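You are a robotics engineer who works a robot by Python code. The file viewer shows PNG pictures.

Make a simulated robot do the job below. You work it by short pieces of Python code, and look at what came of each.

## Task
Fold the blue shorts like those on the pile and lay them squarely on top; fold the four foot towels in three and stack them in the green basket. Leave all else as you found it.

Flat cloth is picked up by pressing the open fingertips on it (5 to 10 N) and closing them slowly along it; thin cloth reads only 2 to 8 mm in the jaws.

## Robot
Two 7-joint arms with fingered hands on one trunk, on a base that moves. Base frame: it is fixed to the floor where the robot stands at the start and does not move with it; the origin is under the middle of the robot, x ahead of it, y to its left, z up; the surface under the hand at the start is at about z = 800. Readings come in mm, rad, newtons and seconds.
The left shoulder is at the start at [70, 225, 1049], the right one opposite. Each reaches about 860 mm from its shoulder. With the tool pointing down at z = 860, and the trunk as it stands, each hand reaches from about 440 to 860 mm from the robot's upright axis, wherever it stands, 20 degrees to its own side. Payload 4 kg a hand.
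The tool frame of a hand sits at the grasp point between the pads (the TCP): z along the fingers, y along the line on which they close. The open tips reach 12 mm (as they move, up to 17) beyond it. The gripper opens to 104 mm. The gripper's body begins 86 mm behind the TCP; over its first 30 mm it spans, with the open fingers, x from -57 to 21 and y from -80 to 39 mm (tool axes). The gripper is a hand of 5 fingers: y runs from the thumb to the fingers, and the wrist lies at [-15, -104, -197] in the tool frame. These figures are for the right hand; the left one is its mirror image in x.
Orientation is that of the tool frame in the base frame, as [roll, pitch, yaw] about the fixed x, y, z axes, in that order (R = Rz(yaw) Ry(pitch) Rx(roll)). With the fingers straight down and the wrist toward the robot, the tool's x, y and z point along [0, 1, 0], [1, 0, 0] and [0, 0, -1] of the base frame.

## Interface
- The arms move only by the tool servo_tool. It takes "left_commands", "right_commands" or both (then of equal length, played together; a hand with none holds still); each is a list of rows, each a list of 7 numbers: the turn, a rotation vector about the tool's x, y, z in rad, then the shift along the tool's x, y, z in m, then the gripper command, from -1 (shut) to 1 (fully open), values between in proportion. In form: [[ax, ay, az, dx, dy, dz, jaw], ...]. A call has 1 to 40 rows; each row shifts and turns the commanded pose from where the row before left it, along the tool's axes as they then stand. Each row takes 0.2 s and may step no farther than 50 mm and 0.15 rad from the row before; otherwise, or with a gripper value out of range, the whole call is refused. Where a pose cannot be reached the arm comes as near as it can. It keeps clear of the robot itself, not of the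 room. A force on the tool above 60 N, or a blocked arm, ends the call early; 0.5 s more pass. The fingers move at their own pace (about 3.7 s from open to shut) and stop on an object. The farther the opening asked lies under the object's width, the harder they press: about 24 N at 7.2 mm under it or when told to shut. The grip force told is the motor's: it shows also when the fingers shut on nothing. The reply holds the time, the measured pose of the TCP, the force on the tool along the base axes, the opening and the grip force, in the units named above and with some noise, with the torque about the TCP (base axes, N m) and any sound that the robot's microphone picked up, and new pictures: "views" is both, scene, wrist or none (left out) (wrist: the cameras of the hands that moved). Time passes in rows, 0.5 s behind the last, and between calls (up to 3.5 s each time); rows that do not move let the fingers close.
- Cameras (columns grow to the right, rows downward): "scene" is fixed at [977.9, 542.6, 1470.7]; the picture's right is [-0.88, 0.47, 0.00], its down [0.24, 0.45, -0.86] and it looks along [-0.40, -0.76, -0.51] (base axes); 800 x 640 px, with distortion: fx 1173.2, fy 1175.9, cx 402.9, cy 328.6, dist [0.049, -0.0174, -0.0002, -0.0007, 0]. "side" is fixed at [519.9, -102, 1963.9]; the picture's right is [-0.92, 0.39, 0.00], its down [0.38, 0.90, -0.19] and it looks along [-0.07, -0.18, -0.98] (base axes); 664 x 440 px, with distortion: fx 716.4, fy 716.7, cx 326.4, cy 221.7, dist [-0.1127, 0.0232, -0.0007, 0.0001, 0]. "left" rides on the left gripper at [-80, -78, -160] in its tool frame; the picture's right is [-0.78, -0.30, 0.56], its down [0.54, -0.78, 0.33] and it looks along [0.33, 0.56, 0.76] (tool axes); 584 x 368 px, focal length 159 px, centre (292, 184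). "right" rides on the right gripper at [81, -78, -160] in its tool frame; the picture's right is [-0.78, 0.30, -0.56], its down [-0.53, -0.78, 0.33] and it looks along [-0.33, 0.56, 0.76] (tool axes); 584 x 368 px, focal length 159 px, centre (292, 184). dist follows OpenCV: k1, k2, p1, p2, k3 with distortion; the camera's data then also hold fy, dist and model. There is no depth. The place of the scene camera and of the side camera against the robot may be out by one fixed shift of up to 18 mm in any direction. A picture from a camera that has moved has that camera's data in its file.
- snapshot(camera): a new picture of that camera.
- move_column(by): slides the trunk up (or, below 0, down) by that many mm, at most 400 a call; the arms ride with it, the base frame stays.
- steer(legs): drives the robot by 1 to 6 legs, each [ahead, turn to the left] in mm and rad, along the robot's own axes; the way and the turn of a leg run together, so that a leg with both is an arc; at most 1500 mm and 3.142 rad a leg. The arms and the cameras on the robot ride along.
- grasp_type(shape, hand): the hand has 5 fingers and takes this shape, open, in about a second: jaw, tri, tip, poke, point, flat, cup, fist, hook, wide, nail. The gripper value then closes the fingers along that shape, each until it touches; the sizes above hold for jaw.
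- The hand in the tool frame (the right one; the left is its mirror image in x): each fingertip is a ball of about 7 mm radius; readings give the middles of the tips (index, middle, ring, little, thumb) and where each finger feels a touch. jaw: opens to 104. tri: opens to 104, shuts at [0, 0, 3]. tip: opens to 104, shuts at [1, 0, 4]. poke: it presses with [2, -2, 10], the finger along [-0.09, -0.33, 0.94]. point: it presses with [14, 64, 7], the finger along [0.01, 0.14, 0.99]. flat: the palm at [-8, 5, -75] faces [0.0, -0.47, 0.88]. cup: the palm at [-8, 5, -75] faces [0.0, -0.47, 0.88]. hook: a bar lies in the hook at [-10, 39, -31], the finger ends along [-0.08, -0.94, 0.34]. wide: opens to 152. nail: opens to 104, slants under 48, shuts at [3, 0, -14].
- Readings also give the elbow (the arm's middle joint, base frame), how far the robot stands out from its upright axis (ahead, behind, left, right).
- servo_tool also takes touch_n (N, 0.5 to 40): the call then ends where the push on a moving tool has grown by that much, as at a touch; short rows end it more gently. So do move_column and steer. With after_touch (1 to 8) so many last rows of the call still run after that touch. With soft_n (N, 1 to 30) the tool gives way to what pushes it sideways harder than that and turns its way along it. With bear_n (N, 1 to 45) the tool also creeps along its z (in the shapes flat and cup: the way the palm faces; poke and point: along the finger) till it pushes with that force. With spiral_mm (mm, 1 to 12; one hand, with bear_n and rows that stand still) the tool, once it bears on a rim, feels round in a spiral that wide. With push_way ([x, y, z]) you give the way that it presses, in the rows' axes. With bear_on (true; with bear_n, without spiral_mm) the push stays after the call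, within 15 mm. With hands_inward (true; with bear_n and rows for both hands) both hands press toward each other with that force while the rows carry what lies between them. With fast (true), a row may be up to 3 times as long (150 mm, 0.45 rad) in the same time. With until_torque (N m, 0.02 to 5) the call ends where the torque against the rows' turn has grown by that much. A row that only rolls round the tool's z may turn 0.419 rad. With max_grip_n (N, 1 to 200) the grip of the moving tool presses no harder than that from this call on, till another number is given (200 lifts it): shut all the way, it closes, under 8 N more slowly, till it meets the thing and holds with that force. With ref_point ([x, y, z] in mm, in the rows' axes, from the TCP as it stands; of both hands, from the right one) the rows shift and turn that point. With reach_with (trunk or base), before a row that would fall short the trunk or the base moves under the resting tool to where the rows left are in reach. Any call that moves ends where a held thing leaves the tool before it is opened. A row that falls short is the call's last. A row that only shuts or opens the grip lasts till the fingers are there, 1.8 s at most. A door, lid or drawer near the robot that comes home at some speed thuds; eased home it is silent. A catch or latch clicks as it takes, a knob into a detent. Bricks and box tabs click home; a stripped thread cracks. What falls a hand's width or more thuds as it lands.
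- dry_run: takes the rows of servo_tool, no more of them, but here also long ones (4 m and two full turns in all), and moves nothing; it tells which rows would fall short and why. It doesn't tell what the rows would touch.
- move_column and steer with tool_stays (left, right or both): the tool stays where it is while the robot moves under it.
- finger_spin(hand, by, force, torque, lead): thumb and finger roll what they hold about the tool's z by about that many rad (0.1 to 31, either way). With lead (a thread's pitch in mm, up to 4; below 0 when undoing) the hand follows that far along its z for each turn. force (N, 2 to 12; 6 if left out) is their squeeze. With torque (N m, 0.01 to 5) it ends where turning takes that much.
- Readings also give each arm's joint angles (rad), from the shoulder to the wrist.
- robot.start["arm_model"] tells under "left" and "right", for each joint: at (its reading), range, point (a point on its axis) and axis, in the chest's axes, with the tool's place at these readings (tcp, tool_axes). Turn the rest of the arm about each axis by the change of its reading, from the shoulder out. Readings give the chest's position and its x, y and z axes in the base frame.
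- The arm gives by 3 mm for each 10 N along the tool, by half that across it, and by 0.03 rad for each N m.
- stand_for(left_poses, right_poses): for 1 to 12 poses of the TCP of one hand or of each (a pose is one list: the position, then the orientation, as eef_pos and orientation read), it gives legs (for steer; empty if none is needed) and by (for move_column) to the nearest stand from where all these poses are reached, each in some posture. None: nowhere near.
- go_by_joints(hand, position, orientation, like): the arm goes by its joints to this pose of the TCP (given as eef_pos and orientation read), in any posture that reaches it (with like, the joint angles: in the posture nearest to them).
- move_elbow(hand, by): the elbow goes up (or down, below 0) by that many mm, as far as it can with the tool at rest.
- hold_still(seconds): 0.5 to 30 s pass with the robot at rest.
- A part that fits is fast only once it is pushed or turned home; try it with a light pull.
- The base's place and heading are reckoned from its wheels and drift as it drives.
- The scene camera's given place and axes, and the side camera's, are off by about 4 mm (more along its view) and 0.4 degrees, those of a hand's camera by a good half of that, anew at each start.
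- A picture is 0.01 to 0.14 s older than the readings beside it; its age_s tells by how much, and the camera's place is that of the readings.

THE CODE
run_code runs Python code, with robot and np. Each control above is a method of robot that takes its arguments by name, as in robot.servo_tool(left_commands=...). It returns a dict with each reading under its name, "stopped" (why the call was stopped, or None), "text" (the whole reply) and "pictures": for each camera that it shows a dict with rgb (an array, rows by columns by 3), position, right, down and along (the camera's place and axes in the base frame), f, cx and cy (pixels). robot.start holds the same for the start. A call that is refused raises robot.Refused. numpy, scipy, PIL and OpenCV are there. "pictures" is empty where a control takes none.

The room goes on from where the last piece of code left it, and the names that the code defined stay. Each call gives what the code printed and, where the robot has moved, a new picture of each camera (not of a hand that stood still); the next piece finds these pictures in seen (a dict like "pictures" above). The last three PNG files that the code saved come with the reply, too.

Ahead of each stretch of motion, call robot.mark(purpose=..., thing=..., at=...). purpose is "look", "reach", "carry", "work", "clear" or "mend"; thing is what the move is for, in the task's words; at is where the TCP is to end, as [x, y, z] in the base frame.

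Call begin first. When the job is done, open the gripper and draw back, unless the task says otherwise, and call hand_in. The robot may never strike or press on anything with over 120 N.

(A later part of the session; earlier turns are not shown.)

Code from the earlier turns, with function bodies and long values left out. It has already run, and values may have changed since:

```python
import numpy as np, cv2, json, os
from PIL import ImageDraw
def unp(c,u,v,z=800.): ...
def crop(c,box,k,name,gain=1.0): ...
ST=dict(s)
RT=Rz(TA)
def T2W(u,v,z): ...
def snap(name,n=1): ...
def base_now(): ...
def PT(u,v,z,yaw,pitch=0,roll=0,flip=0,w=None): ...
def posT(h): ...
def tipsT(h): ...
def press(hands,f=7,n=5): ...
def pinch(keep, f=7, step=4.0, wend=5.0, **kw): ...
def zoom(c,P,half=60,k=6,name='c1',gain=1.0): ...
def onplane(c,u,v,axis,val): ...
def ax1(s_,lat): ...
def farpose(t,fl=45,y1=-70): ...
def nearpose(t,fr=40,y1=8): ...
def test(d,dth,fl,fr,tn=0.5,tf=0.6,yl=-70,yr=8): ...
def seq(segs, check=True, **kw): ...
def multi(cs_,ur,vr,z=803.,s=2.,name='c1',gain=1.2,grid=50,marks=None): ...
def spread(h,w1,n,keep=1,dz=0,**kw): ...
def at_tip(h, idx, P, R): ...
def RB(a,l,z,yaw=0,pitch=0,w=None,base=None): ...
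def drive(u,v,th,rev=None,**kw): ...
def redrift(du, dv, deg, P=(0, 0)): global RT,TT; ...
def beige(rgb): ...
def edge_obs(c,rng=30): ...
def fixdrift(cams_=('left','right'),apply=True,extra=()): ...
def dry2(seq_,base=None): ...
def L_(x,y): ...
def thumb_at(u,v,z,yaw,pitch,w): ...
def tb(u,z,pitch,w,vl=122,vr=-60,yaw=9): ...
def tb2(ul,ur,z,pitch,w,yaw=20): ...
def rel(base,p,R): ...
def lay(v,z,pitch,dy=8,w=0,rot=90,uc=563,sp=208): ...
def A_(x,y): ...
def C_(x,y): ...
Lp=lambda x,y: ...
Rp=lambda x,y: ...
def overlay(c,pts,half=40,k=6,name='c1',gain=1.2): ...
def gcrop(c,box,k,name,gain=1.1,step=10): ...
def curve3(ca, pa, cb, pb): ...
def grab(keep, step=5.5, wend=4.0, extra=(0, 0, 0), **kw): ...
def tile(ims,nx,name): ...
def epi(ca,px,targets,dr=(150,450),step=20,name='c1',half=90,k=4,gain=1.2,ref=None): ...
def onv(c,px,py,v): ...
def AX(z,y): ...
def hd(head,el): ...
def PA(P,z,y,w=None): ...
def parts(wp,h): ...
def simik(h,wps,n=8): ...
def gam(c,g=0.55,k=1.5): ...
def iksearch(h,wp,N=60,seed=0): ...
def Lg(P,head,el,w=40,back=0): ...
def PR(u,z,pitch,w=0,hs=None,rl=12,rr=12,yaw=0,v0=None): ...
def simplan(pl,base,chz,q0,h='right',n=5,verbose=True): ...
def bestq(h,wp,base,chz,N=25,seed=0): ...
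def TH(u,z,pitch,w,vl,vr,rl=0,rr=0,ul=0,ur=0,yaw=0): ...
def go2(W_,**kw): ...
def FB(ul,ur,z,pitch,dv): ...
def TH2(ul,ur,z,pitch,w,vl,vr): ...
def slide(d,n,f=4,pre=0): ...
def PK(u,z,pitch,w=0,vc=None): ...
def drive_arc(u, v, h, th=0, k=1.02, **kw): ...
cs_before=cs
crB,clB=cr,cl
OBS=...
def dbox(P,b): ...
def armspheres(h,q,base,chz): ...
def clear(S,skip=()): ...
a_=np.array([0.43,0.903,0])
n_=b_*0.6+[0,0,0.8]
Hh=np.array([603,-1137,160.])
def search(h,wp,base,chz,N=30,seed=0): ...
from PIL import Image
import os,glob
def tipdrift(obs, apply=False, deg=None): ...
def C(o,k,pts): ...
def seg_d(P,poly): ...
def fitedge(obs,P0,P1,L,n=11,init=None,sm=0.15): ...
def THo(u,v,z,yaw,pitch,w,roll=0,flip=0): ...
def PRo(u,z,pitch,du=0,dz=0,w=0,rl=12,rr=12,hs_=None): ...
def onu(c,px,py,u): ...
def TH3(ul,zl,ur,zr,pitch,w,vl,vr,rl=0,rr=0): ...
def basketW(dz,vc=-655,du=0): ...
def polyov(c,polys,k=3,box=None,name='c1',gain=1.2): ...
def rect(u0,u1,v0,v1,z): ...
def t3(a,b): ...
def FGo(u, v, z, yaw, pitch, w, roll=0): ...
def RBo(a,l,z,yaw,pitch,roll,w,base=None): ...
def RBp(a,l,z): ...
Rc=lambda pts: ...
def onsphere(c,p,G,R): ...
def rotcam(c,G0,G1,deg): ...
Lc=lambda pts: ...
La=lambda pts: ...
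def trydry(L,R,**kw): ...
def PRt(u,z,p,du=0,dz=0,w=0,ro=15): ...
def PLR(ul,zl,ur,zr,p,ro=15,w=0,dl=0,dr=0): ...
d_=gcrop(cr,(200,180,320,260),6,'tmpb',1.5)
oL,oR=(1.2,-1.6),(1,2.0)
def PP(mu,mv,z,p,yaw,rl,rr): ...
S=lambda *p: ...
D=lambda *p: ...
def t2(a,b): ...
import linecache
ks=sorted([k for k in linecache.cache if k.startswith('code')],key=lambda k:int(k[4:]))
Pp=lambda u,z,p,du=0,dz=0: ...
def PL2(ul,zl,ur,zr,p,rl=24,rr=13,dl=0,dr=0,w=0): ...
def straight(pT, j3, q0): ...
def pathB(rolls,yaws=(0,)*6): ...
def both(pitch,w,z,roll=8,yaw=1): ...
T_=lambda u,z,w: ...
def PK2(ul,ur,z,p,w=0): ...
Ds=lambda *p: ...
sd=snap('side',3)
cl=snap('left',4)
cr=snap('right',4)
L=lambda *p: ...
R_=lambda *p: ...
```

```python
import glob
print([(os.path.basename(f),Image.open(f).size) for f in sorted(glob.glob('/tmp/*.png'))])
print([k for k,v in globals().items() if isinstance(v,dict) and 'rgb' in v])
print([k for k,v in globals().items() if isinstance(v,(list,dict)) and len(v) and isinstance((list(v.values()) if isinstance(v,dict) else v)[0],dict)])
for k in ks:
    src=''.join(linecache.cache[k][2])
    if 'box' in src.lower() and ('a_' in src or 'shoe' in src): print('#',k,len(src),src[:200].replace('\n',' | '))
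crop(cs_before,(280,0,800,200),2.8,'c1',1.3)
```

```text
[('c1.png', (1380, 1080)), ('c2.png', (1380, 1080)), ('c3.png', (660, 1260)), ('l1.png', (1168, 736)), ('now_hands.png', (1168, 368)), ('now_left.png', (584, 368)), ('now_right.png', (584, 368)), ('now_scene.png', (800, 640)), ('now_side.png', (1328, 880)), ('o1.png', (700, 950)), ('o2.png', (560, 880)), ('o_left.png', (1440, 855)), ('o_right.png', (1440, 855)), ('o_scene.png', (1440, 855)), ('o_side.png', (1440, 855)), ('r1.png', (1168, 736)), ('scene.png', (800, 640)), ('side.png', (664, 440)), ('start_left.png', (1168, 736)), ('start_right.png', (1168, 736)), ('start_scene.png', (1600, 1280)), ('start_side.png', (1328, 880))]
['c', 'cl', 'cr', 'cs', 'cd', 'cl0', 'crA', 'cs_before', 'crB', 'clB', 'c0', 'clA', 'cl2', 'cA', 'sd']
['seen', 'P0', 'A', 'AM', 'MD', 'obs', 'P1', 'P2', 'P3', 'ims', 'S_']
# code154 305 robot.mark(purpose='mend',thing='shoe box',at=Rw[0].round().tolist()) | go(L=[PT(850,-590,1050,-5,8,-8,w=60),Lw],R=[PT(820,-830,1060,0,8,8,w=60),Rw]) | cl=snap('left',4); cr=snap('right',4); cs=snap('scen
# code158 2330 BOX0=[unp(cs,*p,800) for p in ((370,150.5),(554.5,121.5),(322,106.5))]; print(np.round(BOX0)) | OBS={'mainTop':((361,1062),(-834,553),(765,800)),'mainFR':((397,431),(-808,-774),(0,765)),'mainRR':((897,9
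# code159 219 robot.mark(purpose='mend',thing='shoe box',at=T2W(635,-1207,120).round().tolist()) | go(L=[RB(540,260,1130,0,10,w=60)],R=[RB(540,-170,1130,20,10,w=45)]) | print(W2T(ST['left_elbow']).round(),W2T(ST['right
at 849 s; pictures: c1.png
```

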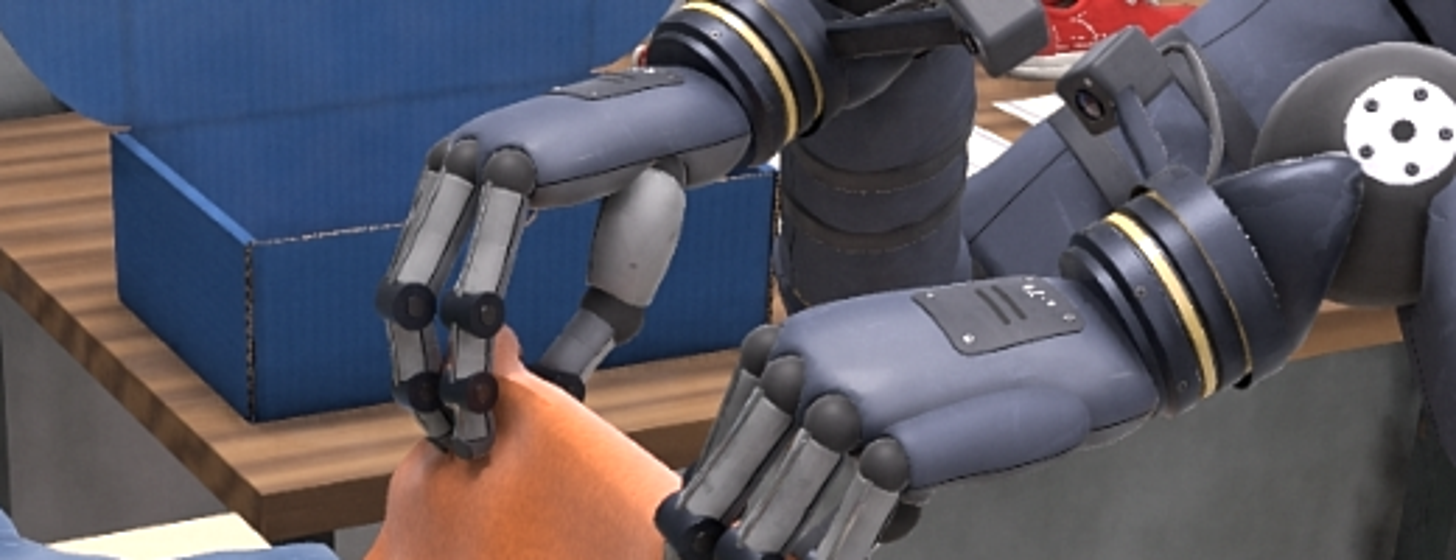

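```python
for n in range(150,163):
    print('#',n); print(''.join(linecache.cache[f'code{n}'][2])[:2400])
def lab(names,k=1.5,gain=1.5):
    ims=[]
    for n in names:
        c=globals()[n]; im=crop(c,(0,0,c['rgb'].shape[1],c['rgb'].shape[0]),k,'tmpx',gain); ImageDraw.Draw(im).text((5,5),n+' '+str(np.round(c['position'])),fill=(255,0,0)); ims.append(im)
    os.remove('/tmp/tmpx.png'); return ims
ims=lab(['cl0','crA','crB','clB','clA','cl2'],1.4)
tile(ims,2,'c1')
Image.open('/tmp/start_scene.png').crop((500,0,1600,420)).save('/tmp/c2.png')
```

```text
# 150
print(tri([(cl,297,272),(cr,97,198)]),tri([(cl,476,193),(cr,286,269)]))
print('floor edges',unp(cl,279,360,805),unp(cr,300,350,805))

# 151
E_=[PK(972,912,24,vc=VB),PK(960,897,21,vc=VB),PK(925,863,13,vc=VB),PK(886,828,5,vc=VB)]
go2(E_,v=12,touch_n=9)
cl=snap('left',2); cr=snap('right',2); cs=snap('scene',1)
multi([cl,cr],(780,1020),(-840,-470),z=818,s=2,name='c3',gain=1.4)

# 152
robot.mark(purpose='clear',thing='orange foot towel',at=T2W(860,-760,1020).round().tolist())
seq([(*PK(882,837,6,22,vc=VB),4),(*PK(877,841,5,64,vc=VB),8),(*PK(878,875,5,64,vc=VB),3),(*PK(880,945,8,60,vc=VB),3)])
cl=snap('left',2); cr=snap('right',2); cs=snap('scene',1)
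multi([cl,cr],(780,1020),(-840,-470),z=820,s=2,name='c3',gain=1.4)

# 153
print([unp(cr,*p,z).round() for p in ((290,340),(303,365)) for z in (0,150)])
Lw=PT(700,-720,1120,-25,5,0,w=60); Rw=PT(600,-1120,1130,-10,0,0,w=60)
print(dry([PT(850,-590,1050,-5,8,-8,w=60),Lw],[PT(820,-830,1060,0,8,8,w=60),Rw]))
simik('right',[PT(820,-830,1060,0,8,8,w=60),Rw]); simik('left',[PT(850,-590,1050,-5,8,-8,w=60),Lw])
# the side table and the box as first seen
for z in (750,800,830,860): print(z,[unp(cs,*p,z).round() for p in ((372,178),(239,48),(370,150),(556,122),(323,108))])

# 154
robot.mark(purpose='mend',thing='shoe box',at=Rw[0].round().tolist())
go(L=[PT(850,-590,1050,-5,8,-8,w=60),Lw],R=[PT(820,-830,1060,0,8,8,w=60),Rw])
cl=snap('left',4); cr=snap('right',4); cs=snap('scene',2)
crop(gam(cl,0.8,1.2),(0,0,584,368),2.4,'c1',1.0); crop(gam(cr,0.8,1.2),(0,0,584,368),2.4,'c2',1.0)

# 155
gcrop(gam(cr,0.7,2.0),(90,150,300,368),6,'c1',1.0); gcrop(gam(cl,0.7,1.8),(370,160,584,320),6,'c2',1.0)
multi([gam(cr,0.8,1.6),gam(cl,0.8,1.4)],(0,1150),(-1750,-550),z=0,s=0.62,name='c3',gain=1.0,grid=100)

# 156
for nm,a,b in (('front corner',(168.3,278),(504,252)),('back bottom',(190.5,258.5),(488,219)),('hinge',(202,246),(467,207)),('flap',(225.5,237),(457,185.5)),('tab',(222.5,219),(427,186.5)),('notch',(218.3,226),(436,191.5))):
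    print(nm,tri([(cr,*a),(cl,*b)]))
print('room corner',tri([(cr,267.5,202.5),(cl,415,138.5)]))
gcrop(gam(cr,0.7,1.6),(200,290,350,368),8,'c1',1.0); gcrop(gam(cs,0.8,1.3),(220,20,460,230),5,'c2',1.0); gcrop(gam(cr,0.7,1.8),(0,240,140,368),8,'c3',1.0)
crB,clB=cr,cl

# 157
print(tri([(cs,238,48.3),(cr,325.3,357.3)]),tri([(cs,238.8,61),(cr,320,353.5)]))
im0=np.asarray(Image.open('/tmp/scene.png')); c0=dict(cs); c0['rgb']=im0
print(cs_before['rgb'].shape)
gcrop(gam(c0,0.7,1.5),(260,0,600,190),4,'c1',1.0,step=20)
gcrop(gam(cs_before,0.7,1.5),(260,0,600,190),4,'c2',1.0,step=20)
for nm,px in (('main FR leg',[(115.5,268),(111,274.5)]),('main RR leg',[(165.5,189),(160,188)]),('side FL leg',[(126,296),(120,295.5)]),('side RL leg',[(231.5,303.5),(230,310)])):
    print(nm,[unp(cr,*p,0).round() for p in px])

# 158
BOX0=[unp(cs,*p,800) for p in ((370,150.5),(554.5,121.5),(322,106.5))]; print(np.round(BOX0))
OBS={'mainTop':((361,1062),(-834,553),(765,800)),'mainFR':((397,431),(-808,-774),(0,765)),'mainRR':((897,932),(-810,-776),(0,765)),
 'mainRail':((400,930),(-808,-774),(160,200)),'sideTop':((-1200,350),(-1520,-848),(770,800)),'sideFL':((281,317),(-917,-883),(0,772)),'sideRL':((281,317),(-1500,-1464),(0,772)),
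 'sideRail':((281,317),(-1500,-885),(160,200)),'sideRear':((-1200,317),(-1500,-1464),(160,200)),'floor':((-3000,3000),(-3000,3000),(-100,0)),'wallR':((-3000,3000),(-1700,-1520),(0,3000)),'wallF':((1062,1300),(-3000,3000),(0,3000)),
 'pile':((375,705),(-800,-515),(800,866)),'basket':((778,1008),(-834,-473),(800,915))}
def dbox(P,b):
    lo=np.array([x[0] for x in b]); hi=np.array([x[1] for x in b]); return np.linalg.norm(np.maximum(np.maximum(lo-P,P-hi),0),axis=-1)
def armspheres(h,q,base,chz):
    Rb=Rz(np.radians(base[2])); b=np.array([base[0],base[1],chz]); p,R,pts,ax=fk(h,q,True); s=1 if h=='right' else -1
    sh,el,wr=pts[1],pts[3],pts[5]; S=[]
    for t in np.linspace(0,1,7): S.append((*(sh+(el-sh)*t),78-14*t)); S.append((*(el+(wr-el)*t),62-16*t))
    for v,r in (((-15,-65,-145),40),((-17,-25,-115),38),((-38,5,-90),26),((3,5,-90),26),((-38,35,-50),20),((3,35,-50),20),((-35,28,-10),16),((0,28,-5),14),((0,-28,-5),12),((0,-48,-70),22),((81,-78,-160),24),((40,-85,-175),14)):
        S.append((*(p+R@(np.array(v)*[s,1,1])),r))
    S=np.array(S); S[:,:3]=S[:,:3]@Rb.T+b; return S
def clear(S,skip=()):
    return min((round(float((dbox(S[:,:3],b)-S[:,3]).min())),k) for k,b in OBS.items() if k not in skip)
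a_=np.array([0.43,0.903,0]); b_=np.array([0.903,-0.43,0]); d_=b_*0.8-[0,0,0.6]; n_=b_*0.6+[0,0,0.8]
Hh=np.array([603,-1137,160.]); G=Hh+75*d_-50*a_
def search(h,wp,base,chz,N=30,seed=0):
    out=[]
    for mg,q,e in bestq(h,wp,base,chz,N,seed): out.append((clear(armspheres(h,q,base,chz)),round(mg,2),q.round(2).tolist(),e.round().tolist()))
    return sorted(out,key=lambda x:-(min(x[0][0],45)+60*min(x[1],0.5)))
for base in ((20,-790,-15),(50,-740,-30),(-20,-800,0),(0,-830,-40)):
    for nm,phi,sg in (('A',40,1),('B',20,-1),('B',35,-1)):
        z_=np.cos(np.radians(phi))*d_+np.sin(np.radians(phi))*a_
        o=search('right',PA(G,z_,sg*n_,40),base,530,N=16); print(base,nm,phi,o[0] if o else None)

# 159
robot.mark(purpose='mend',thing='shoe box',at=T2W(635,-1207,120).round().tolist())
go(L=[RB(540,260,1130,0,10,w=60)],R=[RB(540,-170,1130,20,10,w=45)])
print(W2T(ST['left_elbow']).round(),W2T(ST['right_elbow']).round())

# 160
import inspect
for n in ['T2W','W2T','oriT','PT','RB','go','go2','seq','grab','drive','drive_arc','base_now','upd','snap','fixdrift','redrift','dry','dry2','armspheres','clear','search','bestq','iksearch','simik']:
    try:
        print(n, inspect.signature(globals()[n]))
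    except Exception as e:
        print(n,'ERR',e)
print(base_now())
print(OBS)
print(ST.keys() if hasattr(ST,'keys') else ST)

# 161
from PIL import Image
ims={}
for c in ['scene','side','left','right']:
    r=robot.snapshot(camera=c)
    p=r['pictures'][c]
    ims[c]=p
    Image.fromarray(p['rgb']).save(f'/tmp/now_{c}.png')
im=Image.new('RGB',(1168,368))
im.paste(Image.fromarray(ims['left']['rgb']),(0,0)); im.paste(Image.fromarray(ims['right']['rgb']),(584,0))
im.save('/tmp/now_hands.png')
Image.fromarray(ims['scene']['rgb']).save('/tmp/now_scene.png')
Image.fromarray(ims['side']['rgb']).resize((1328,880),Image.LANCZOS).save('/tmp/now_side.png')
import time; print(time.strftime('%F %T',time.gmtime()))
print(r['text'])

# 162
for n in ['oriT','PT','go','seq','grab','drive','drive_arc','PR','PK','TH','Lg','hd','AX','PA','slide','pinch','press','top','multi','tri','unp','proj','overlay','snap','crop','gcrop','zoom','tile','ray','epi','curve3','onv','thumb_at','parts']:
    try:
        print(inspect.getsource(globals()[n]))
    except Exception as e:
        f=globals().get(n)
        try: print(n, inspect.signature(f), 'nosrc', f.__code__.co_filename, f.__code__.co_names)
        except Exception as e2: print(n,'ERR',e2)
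at 849 s; pictures: c1.png, c2.png
```

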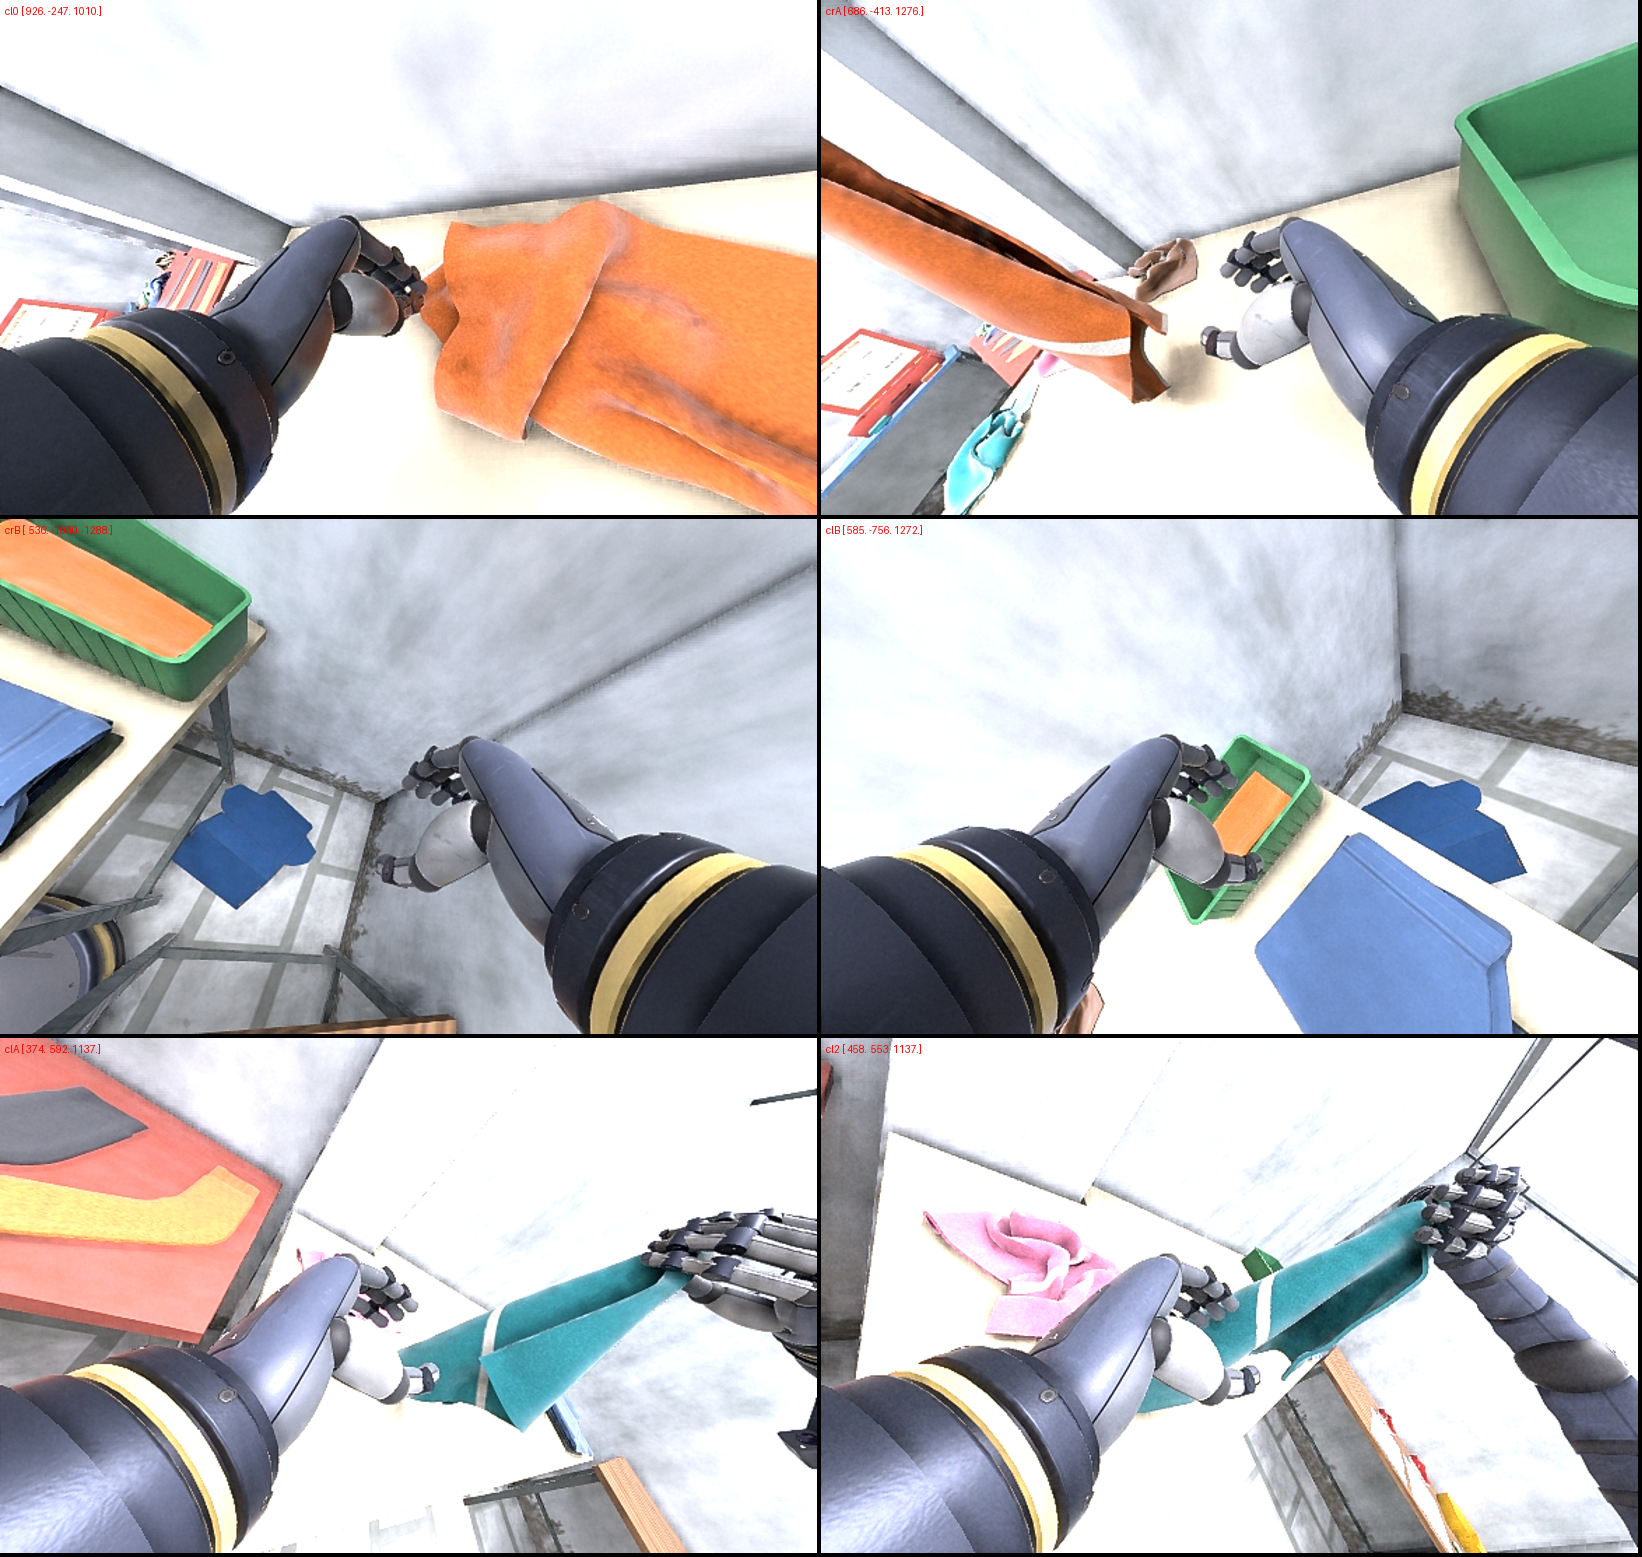

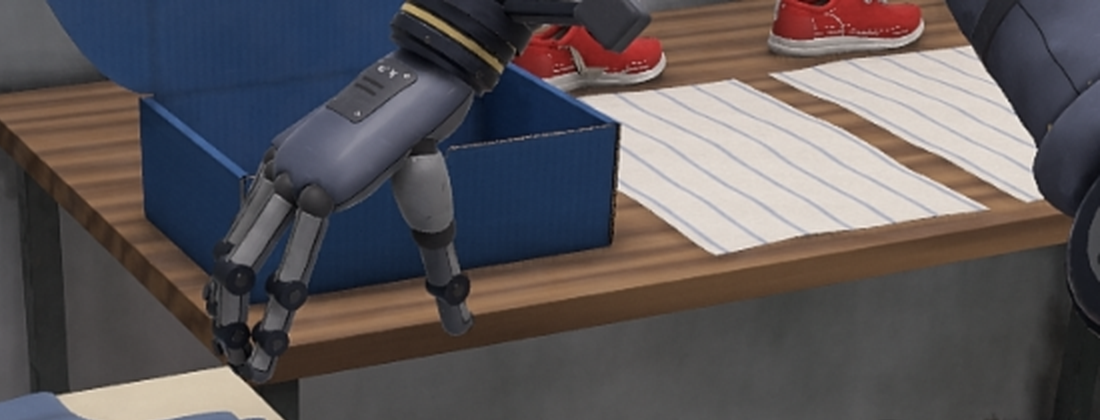

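```python
gcrop(gam(crB,0.7,1.8),(100,170,250,300),9,'c1',1.0); gcrop(gam(clB,0.7,1.6),(370,165,520,275),9,'c2',1.0)
A_=robot.start['arm_model']['right']
for k in ('at','point','axis','tcp','tool_axes','slides'): print(k,A_[k])
print([k for k in robot.start if k!='pictures'])
print(robot.start['text'][:3000])
```

```text
at [0.42062, 2.09038, -0.27297, 2.03244, 1.87658, -0.91106, 0.34226]
point [[69.8, -154.9, 0.1], [69.8, -224.9, 0.1], [49.8, -310.8, 45.0], [22.4, -514.0, 153.3], [123.0, -504.2, 158.9], [326.0, -448.0, 150.3], [359.1, -447.9, 106.4]]
axis [[0.0, -1.0, 0.0001], [-0.9128, -0.0001, -0.4084], [-0.2028, -0.868, 0.4533], [-0.0953, 0.4782, 0.8731], [0.9629, 0.2668, -0.041], [0.2696, -0.9419, 0.2005], [0.602, 0.0023, -0.7985]]
tcp [430.4, -432.5, -46.9]
tool_axes [[-0.0017, 1.0, 0.0016], [1.0, 0.0017, 0.0002], [0.0002, 0.0016, -1.0]]
slides [False, False, False, False, False, False, False]
['stopped', 'text', 'time_s', 'left_eef_pos', 'left_orientation', 'left_wrist_force', 'left_ft_torque', 'left_grip_width', 'left_grasp_force', 'left_shape', 'left_fingertips', 'left_joint angles', 'left_elbow', 'right_eef_pos', 'right_orientation', 'right_wrist_force', 'right_ft_torque', 'right_grip_width', 'right_grasp_force', 'right_shape', 'right_fingertips', 'right_joint angles', 'right_elbow', 'trunk travel left (down, up)', 'robot x, y, heading', 'stands out', 'chest position', 'chest axes', 'arm_model']
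time_s: 0.0
left_eef_pos: [610.1, 30.3, 925.3]
left_orientation: [3.14, 0.002, 1.571]
left_wrist_force: [0.0, 0.0, 0.0]
left_ft_torque: [0.0, 0.0, 0.0]
left_grip_width: 103.6
left_grasp_force: 0.1
left_shape: jaw
left_fingertips: [[-6.2, 58.7, 2.6], [11.3, 59.6, 3.6], [28.2, 60.0, 0.2], [42.3, 57.0, -18.9], [0.0, -58.9, 1.5]]
left_joint angles: [1.368, 0.29, -1.068, 1.592, 0.763, -1.716, 1.025]
left_elbow: [387.0, 303.0, 994.0]
right_eef_pos: [430.7, -432.8, 1001.7]
right_orientation: [-3.142, -0.002, 1.573]
right_wrist_force: [0.0, 0.0, 0.0]
right_ft_torque: [0.0, 0.0, 0.0]
right_grip_width: 103.6
right_grasp_force: 0.1
right_shape: jaw
right_fingertips: [[6.3, 58.6, 3.2], [-11.3, 59.7, 3.6], [-28.0, 59.2, -0.2], [-43.5, 57.6, -19.2], [-0.1, -58.7, 1.9]]
right_joint angles: [0.421, 2.091, -0.272, 2.033, 1.876, -0.911, 0.342]
right_elbow: [23.0, -514.0, 1202.0]
trunk travel left (down, up): [-544.0, 396.0]
robot x, y, heading: [0.5, 4.6, -0.002]
stands out: [690.0, 270.0, 380.0, 590.0]
chest position: [0.2, -0.2, 1048.9]
chest axes: [[1.0, 0.0, -0.0002], [0.0, 1.0, 0.0001], [0.0002, -0.0001, 1.0]]
at 849 s; pictures: c1.png, c2.png
```

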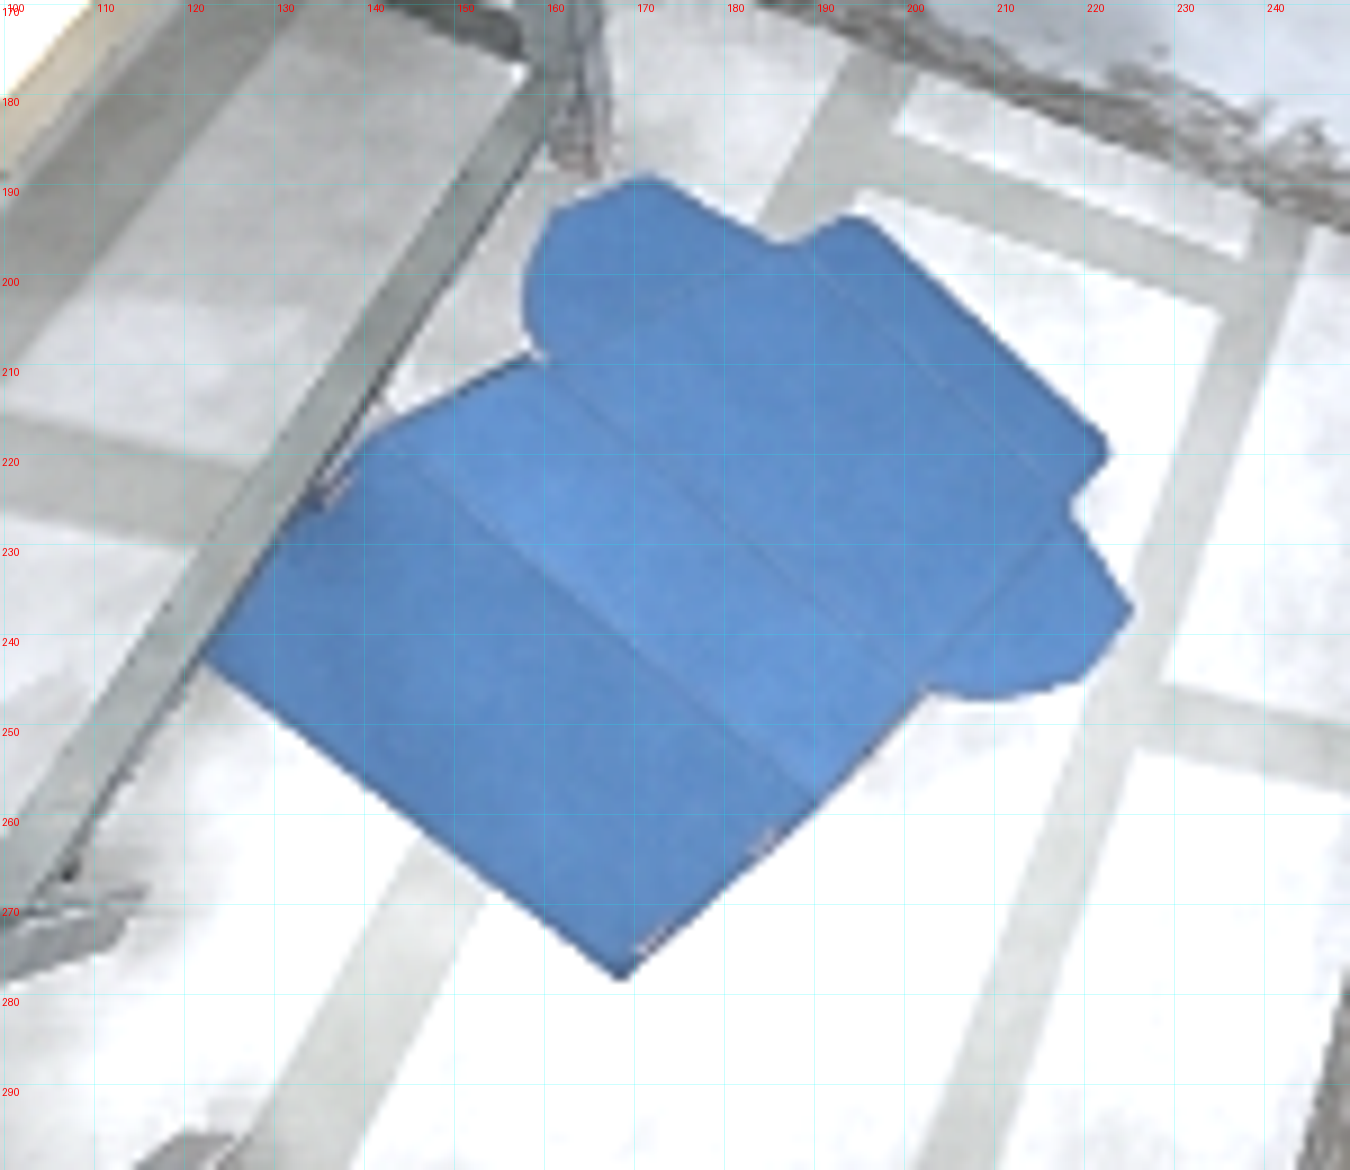

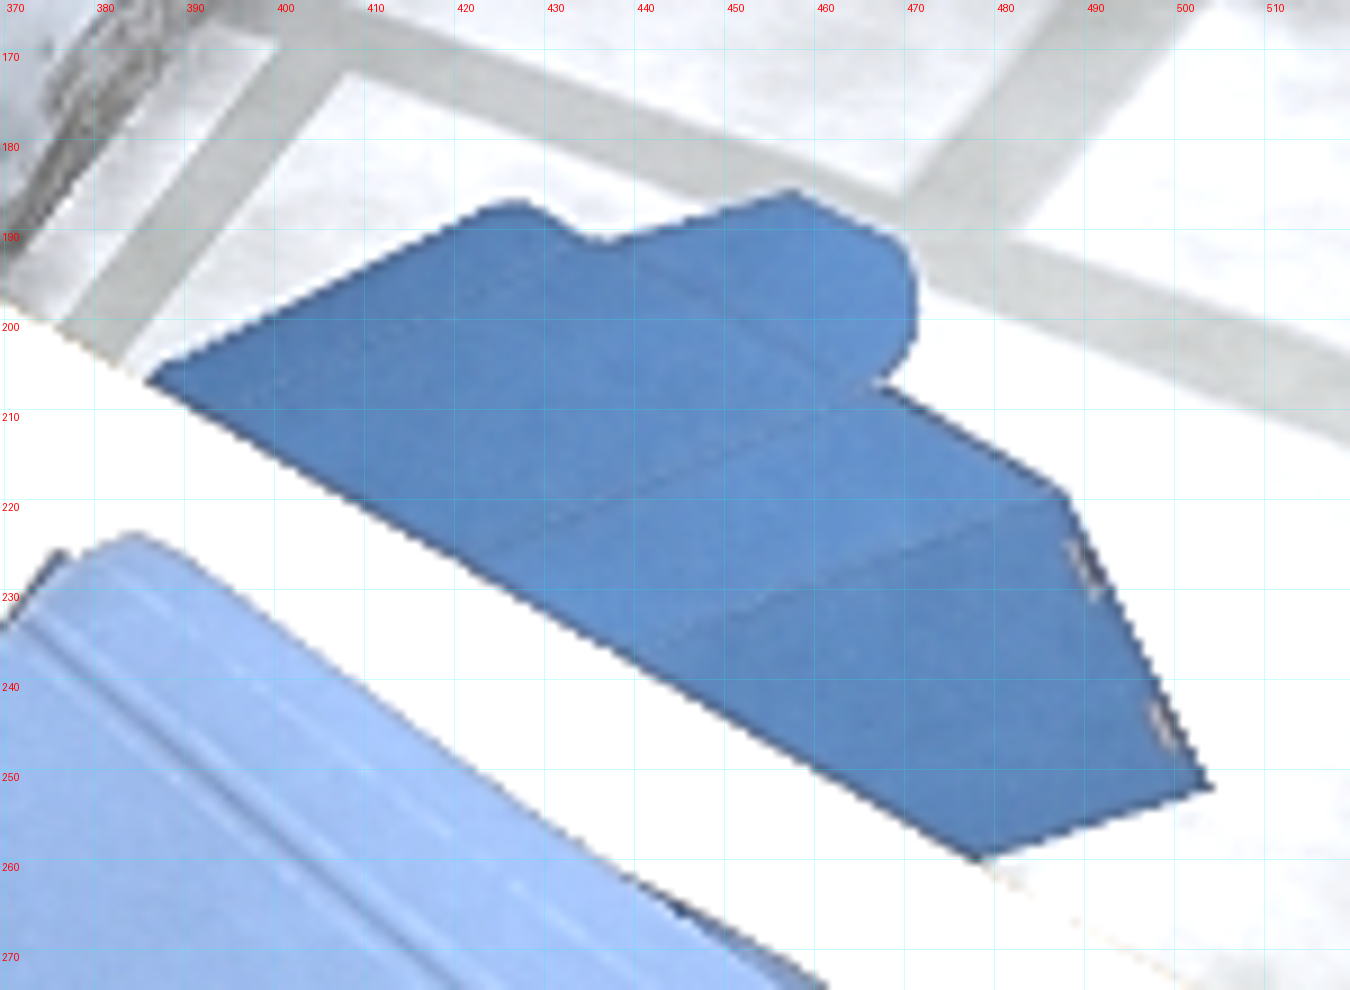

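```python
cs=snap('scene',2)
print('rear-left leg foot',unp(cs,771,296,0).round(),'rail',onv(cs,770,232,-1464).round())
OBS['mainTop']=((361,1062),(-834,553),(738,800)); OBS['mainFL']=((385,431),(490,540),(0,765)); OBS['wallB']=((-1300,-1080),(-3000,3000),(0,3000))
# box frame: origin at the right-end hinge; columns a (to the other end), d (up the lid), n (out of the back)
Rt=np.c_[a_/np.linalg.norm(a_),d_/np.linalg.norm(d_),n_/np.linalg.norm(n_)]; U_,_,V_=np.linalg.svd(Rt); Rt=U_@V_; print(np.linalg.det(Rt))
BL,BW,BH=316,208,105
FLAP=[(0,0),(-41,30),(-85,100),(-86,181),(0,212)]
def boxpolys():
    P=[[(0,-BH,0),(BL,-BH,0),(BL,-BH,-BW),(0,-BH,-BW),(0,-BH,0)],[(0,0,0),(BL,0,0),(BL,0,-BW),(0,0,-BW),(0,0,0)]]
    P+=[[(a,-BH,n),(a,0,n)] for a in (0,BL) for n in (0,-BW)]
    P+=[[(a,d,0) for a,d in FLAP]+[(8,263,0),(BL-8,263,0)]+[(BL-a,d,0) for a,d in FLAP[::-1]]]
    return [np.array(p,float) for p in P]
def boxpts(step=30):
    return np.vstack([np.linspace(p[i],p[i+1],int(np.linalg.norm(p[i+1]-p[i])/step)+2) for p in boxpolys() for i in range(len(p)-1)])
BP=boxpts()
polyov(gam(crB,0.7,1.8),[p@Rt.T+Hh for p in boxpolys()],k=7,box=(100,170,250,300),name='c1',gain=1)
polyov(gam(clB,0.7,1.6),[p@Rt.T+Hh for p in boxpolys()],k=7,box=(370,165,520,275),name='c2',gain=1)
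Gb=np.array([-38,92,0.])
def toolR(psi): # tool axes in the box frame
    z=np.array([np.cos(np.radians(psi)),np.sin(np.radians(psi)),0]); y=np.array([0,0,-1.]); return np.c_[np.cross(y,z),y,z]
def WP(pT,RTl,w=None): return (T2W(*pT),RT@RTl,w)
for base in ((50,-700,0),(40,-720,-10),(30,-740,-20),(80,-670,-10)):
    for psi in (50,62,75):
        o=search('right',WP(Hh+Rt@Gb,Rt@toolR(psi),40),base,520,N=14); print(base,psi,o[0] if o else None)
```

```text
rear-left leg foot [-1001. -1471.     0.] rail [ -954. -1464.   194.]
Traceback (most recent call last):
  File "code329", line 5, in <module>
    Rt=np.c_[a_/np.linalg.norm(a_),d_/np.linalg.norm(d_),n_/np.linalg.norm(n_)]; U_,_,V_=np.linalg.svd(Rt); Rt=U_@V_; print(np.linalg.det(Rt))
       ~~~~~^^^^^^^^^^^^^^^^^^^^^^^^^^^^^^^^^^^^^^^^^^^^^^^^^^^^^^^^^^^^^^^^^^^
ValueError: all the input arrays must have same number of dimensions, but the array at index 0 has 2 dimension(s) and the array at index 1 has 3 dimension(s)
at 849 s; pictures: none, as the robot has not moved
```

```python
bA=np.array([0.43,0.903,0]); bB=np.array([0.903,-0.43,0]); bD=bB*0.8-[0,0,0.6]; bN=bB*0.6+[0,0,0.8]; Hh=np.array([603,-1137,160.])
OBS['sideRL2']=((-1020,-980),(-1500,-1460),(0,772)); OBS['sideFL2']=((-1020,-980),(-920,-880),(0,772)); OBS['sideRail2']=((-1020,-980),(-1500,-885),(160,200))
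Rtent=np.c_[bA,bD,bN]; U_,_,V_=np.linalg.svd(Rtent); Rtent=U_@V_; print(np.linalg.det(Rtent))
BL,BW,BH=316,208,105
FLAP=[(0,0),(-41,30),(-85,100),(-86,181),(0,212)]
def boxpolys():
    P=[[(0,-BH,0),(BL,-BH,0),(BL,-BH,-BW),(0,-BH,-BW),(0,-BH,0)],[(0,0,0),(BL,0,0),(BL,0,-BW),(0,0,-BW),(0,0,0)]]
    P+=[[(a,-BH,n),(a,0,n)] for a in (0,BL) for n in (0,-BW)]
    P+=[[(a,d,0) for a,d in FLAP]+[(8,263,0),(BL-8,263,0)]+[(BL-a,d,0) for a,d in FLAP[::-1]]]
    return [np.array(p,float) for p in P]
def boxpts(step=30):
    return np.vstack([np.linspace(p[i],p[i+1],int(np.linalg.norm(p[i+1]-p[i])/step)+2) for p in boxpolys() for i in range(len(p)-1)])
BP=boxpts()
polyov(gam(crB,0.7,1.8),[p@Rtent.T+Hh for p in boxpolys()],k=7,box=(100,170,250,300),name='c1',gain=1)
polyov(gam(clB,0.7,1.6),[p@Rtent.T+Hh for p in boxpolys()],k=7,box=(370,165,520,275),name='c2',gain=1)
Gb=np.array([-38,92,0.])
def toolR(psi): # tool axes in the box frame
    z=np.array([np.cos(np.radians(psi)),np.sin(np.radians(psi)),0]); y=np.array([0,0,-1.]); return np.c_[np.cross(y,z),y,z]
def WP(pT,RTl,w=None): return (T2W(*pT),RT@RTl,w)
for base in ((50,-700,0),(40,-720,-10),(30,-740,-20),(80,-670,-10)):
    for psi in (50,62,75):
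        o=search('right',WP(Hh+Rtent@Gb,Rtent@toolR(psi),40),base,520,N=14); print(base,psi,o[0] if o else None)
```

```text
-1.0000000000000002
Traceback (most recent call last):
  File "code330", line 22, in <module>
    o=search('right',WP(Hh+Rtent@Gb,Rtent@toolR(psi),40),base,520,N=14); print(base,psi,o[0] if o else None)
  File "code158", line 21, in search
    for mg,q,e in bestq(h,wp,base,chz,N,seed): out.append((clear(armspheres(h,q,base,chz)),round(mg,2),q.round(2).tolist(),e.round().tolist()))
                  ~~~~~^^^^^^^^^^^^^^^^^^^^^^
  File "code127", line 7, in bestq
    q,e1,e2=ik(h,p,R,rg.uniform(m[:,0],m[:,1])*0.5+0.5*np.array([0.8,0.6,-0.8,1.8,0.5,-0.5,0.8]),it=50)
            ~~^^^^^^^^^^^^^^^^^^^^^^^^^^^^^^^^^^^^^^^^^^^^^^^^^^^^^^^^^^^^^^^^^^^^^^^^^^^^^^^^^^^^^^^^^
  File "code5", line 23, in ik
    e=np.r_[(p-pp)/300,Rot.from_matrix(R@RR.T).as_rotvec()]
                       ~~~~~~~~~~~~~~~^^^^^^^^
ValueError: Non-positive determinant (left-handed or null coordinate frame) in rotation matrix 0: [[ 0.20513004  0.54462601 -0.81320611]
 [-0.18338356  0.83754733  0.51466974]
 [-0.96140113 -0.04355441 -0.27168158]].
at 849 s; pictures: c1.png, c2.png
```

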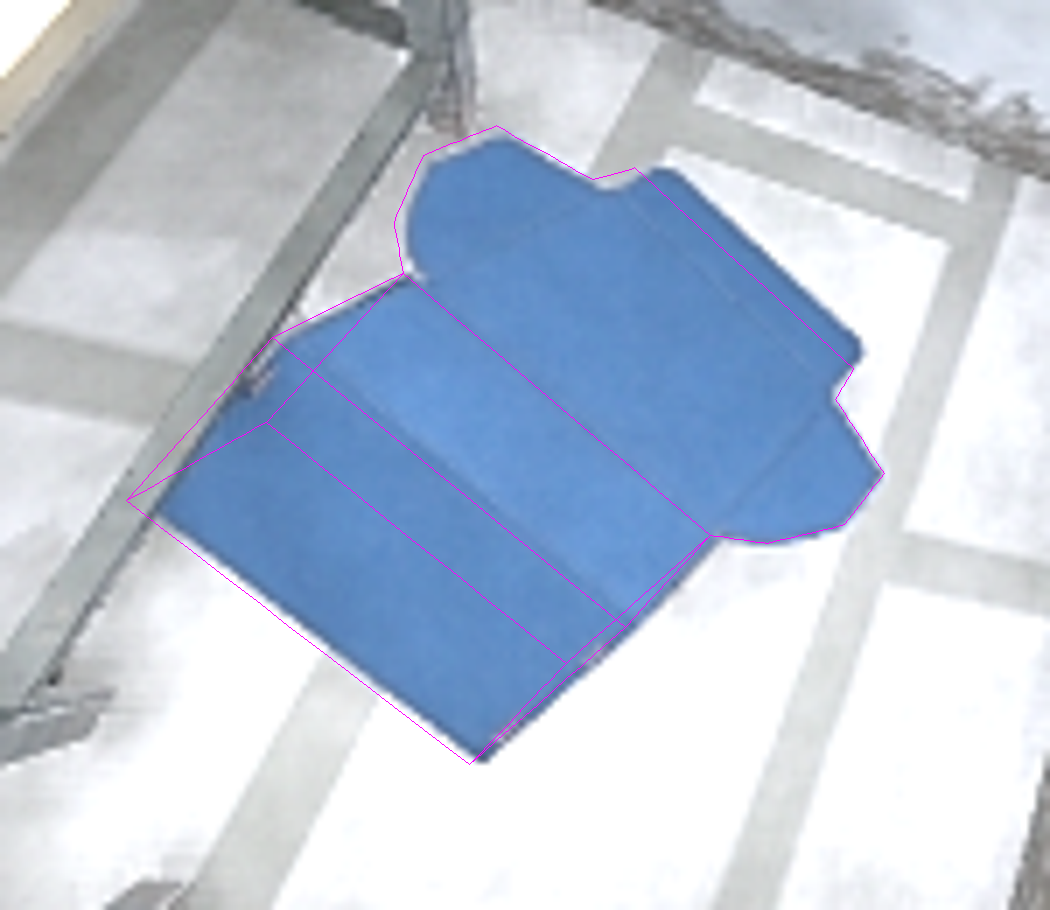

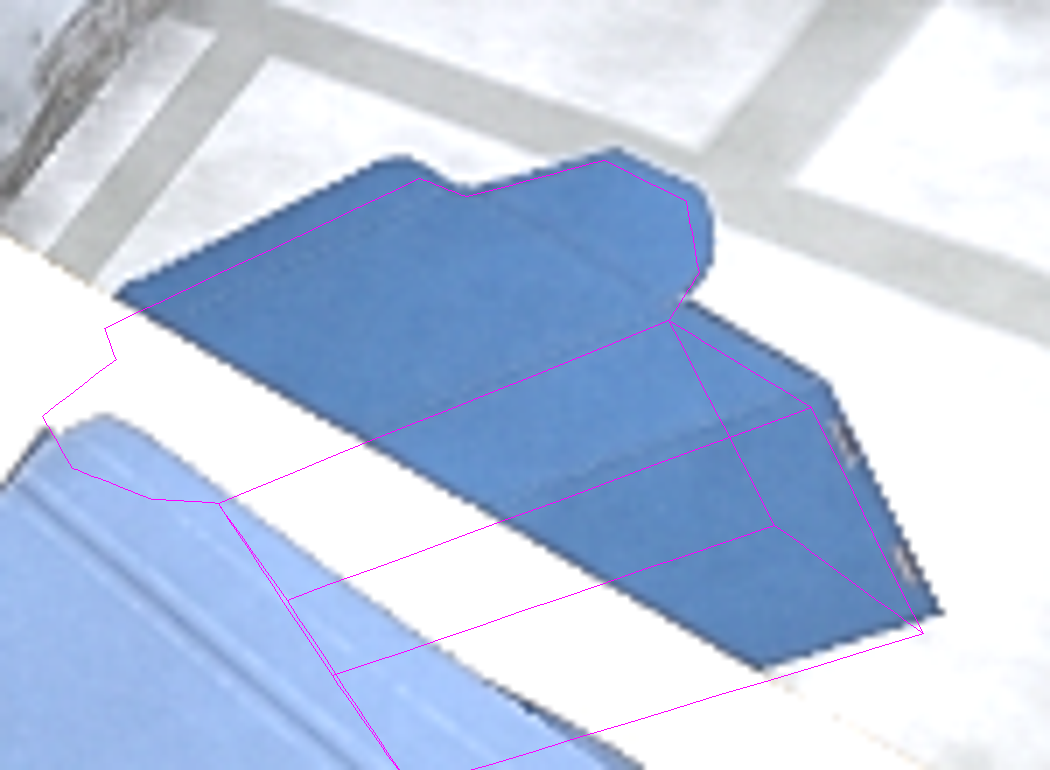

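```python
Rtent=np.c_[bD,bA,bN]; U_,_,V_=np.linalg.svd(Rtent); Rtent=U_@V_; print(np.linalg.det(Rtent))
TAB=280
def boxpolys(): # (d,a,n)
    P=[[(0,-BH,0),(BL,-BH,0),(BL,-BH,-BW),(0,-BH,-BW),(0,-BH,0)],[(0,0,0),(BL,0,0),(BL,0,-BW),(0,0,-BW),(0,0,0)]]
    P+=[[(a,-BH,n),(a,0,n)] for a in (0,BL) for n in (0,-BW)]
    P+=[[(a,d,0) for a,d in FLAP]+[(8,TAB,0),(BL-8,TAB,0)]+[(BL-a,d,0) for a,d in FLAP[::-1]]]
    return [np.array(p,float)[:,[1,0,2]] for p in P]
BP=boxpts(); Gb=np.array([92,-38,0.])
def toolR(psi):
    z=np.array([np.sin(np.radians(psi)),np.cos(np.radians(psi)),0]); y=np.array([0,0,-1.]); return np.c_[np.cross(y,z),y,z]
for base in ((50,-700,0),(40,-720,-10),(30,-740,-20),(80,-670,-10)):
    for psi in (50,62,75):
        o=search('right',WP(Hh+Rtent@Gb,Rtent@toolR(psi),40),base,520,N=14); print(base,psi,o[0] if o else None)
```

```text
0.9999999999999999
(50, -700, 0) 50 ((71, 'floor'), np.float64(0.81), [0.7, 0.95, -0.77, 0.84, -1.38, 1.11, -0.53], [261.0, -1186.0, 375.0])
(50, -700, 0) 62 ((71, 'floor'), np.float64(0.99), [0.65, 0.99, -0.76, 1.05, -1.62, 1.02, -0.13], [248.0, -1194.0, 376.0])
(50, -700, 0) 75 ((71, 'floor'), np.float64(1.13), [1.03, 1.08, -1.44, 1.18, -1.62, 0.82, 0.33], [270.0, -1206.0, 433.0])
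(40, -720, -10) 50 ((71, 'floor'), np.float64(0.59), [1.14, 0.7, -1.53, 0.63, -0.96, 0.99, -0.61], [273.0, -1189.0, 409.0])
(40, -720, -10) 62 ((71, 'floor'), np.float64(0.84), [0.89, 0.69, -0.9, 0.87, -1.74, 1.08, -0.14], [246.0, -1186.0, 364.0])
(40, -720, -10) 75 ((71, 'floor'), np.float64(0.95), [0.96, 0.71, -1.1, 0.99, -1.9, 1.03, 0.27], [251.0, -1190.0, 377.0])
(30, -740, -20) 50 None
(30, -740, -20) 62 ((71, 'floor'), np.float64(0.48), [1.08, 0.32, -1.03, 0.52, -1.74, 1.07, -0.27], [256.0, -1156.0, 379.0])
(30, -740, -20) 75 ((71, 'floor'), np.float64(0.64), [1.0, 0.29, -0.85, 0.68, -2.18, 1.13, 0.1], [251.0, -1145.0, 358.0])
(80, -670, -10) 50 ((62, 'sideFL'), np.float64(0.61), [0.96, 0.78, -1.08, 0.64, -1.27, 1.14, -0.65], [277.0, -1155.0, 386.0])
(80, -670, -10) 62 ((70, 'sideFL'), np.float64(0.87), [0.98, 0.87, -1.24, 0.91, -1.41, 0.96, -0.24], [259.0, -1173.0, 400.0])
(80, -670, -10) 75 ((69, 'sideFL'), np.float64(1.02), [1.11, 0.88, -1.48, 1.05, -1.6, 0.87, 0.21], [266.0, -1178.0, 422.0])
at 849 s; pictures: none, as the robot has not moved
```

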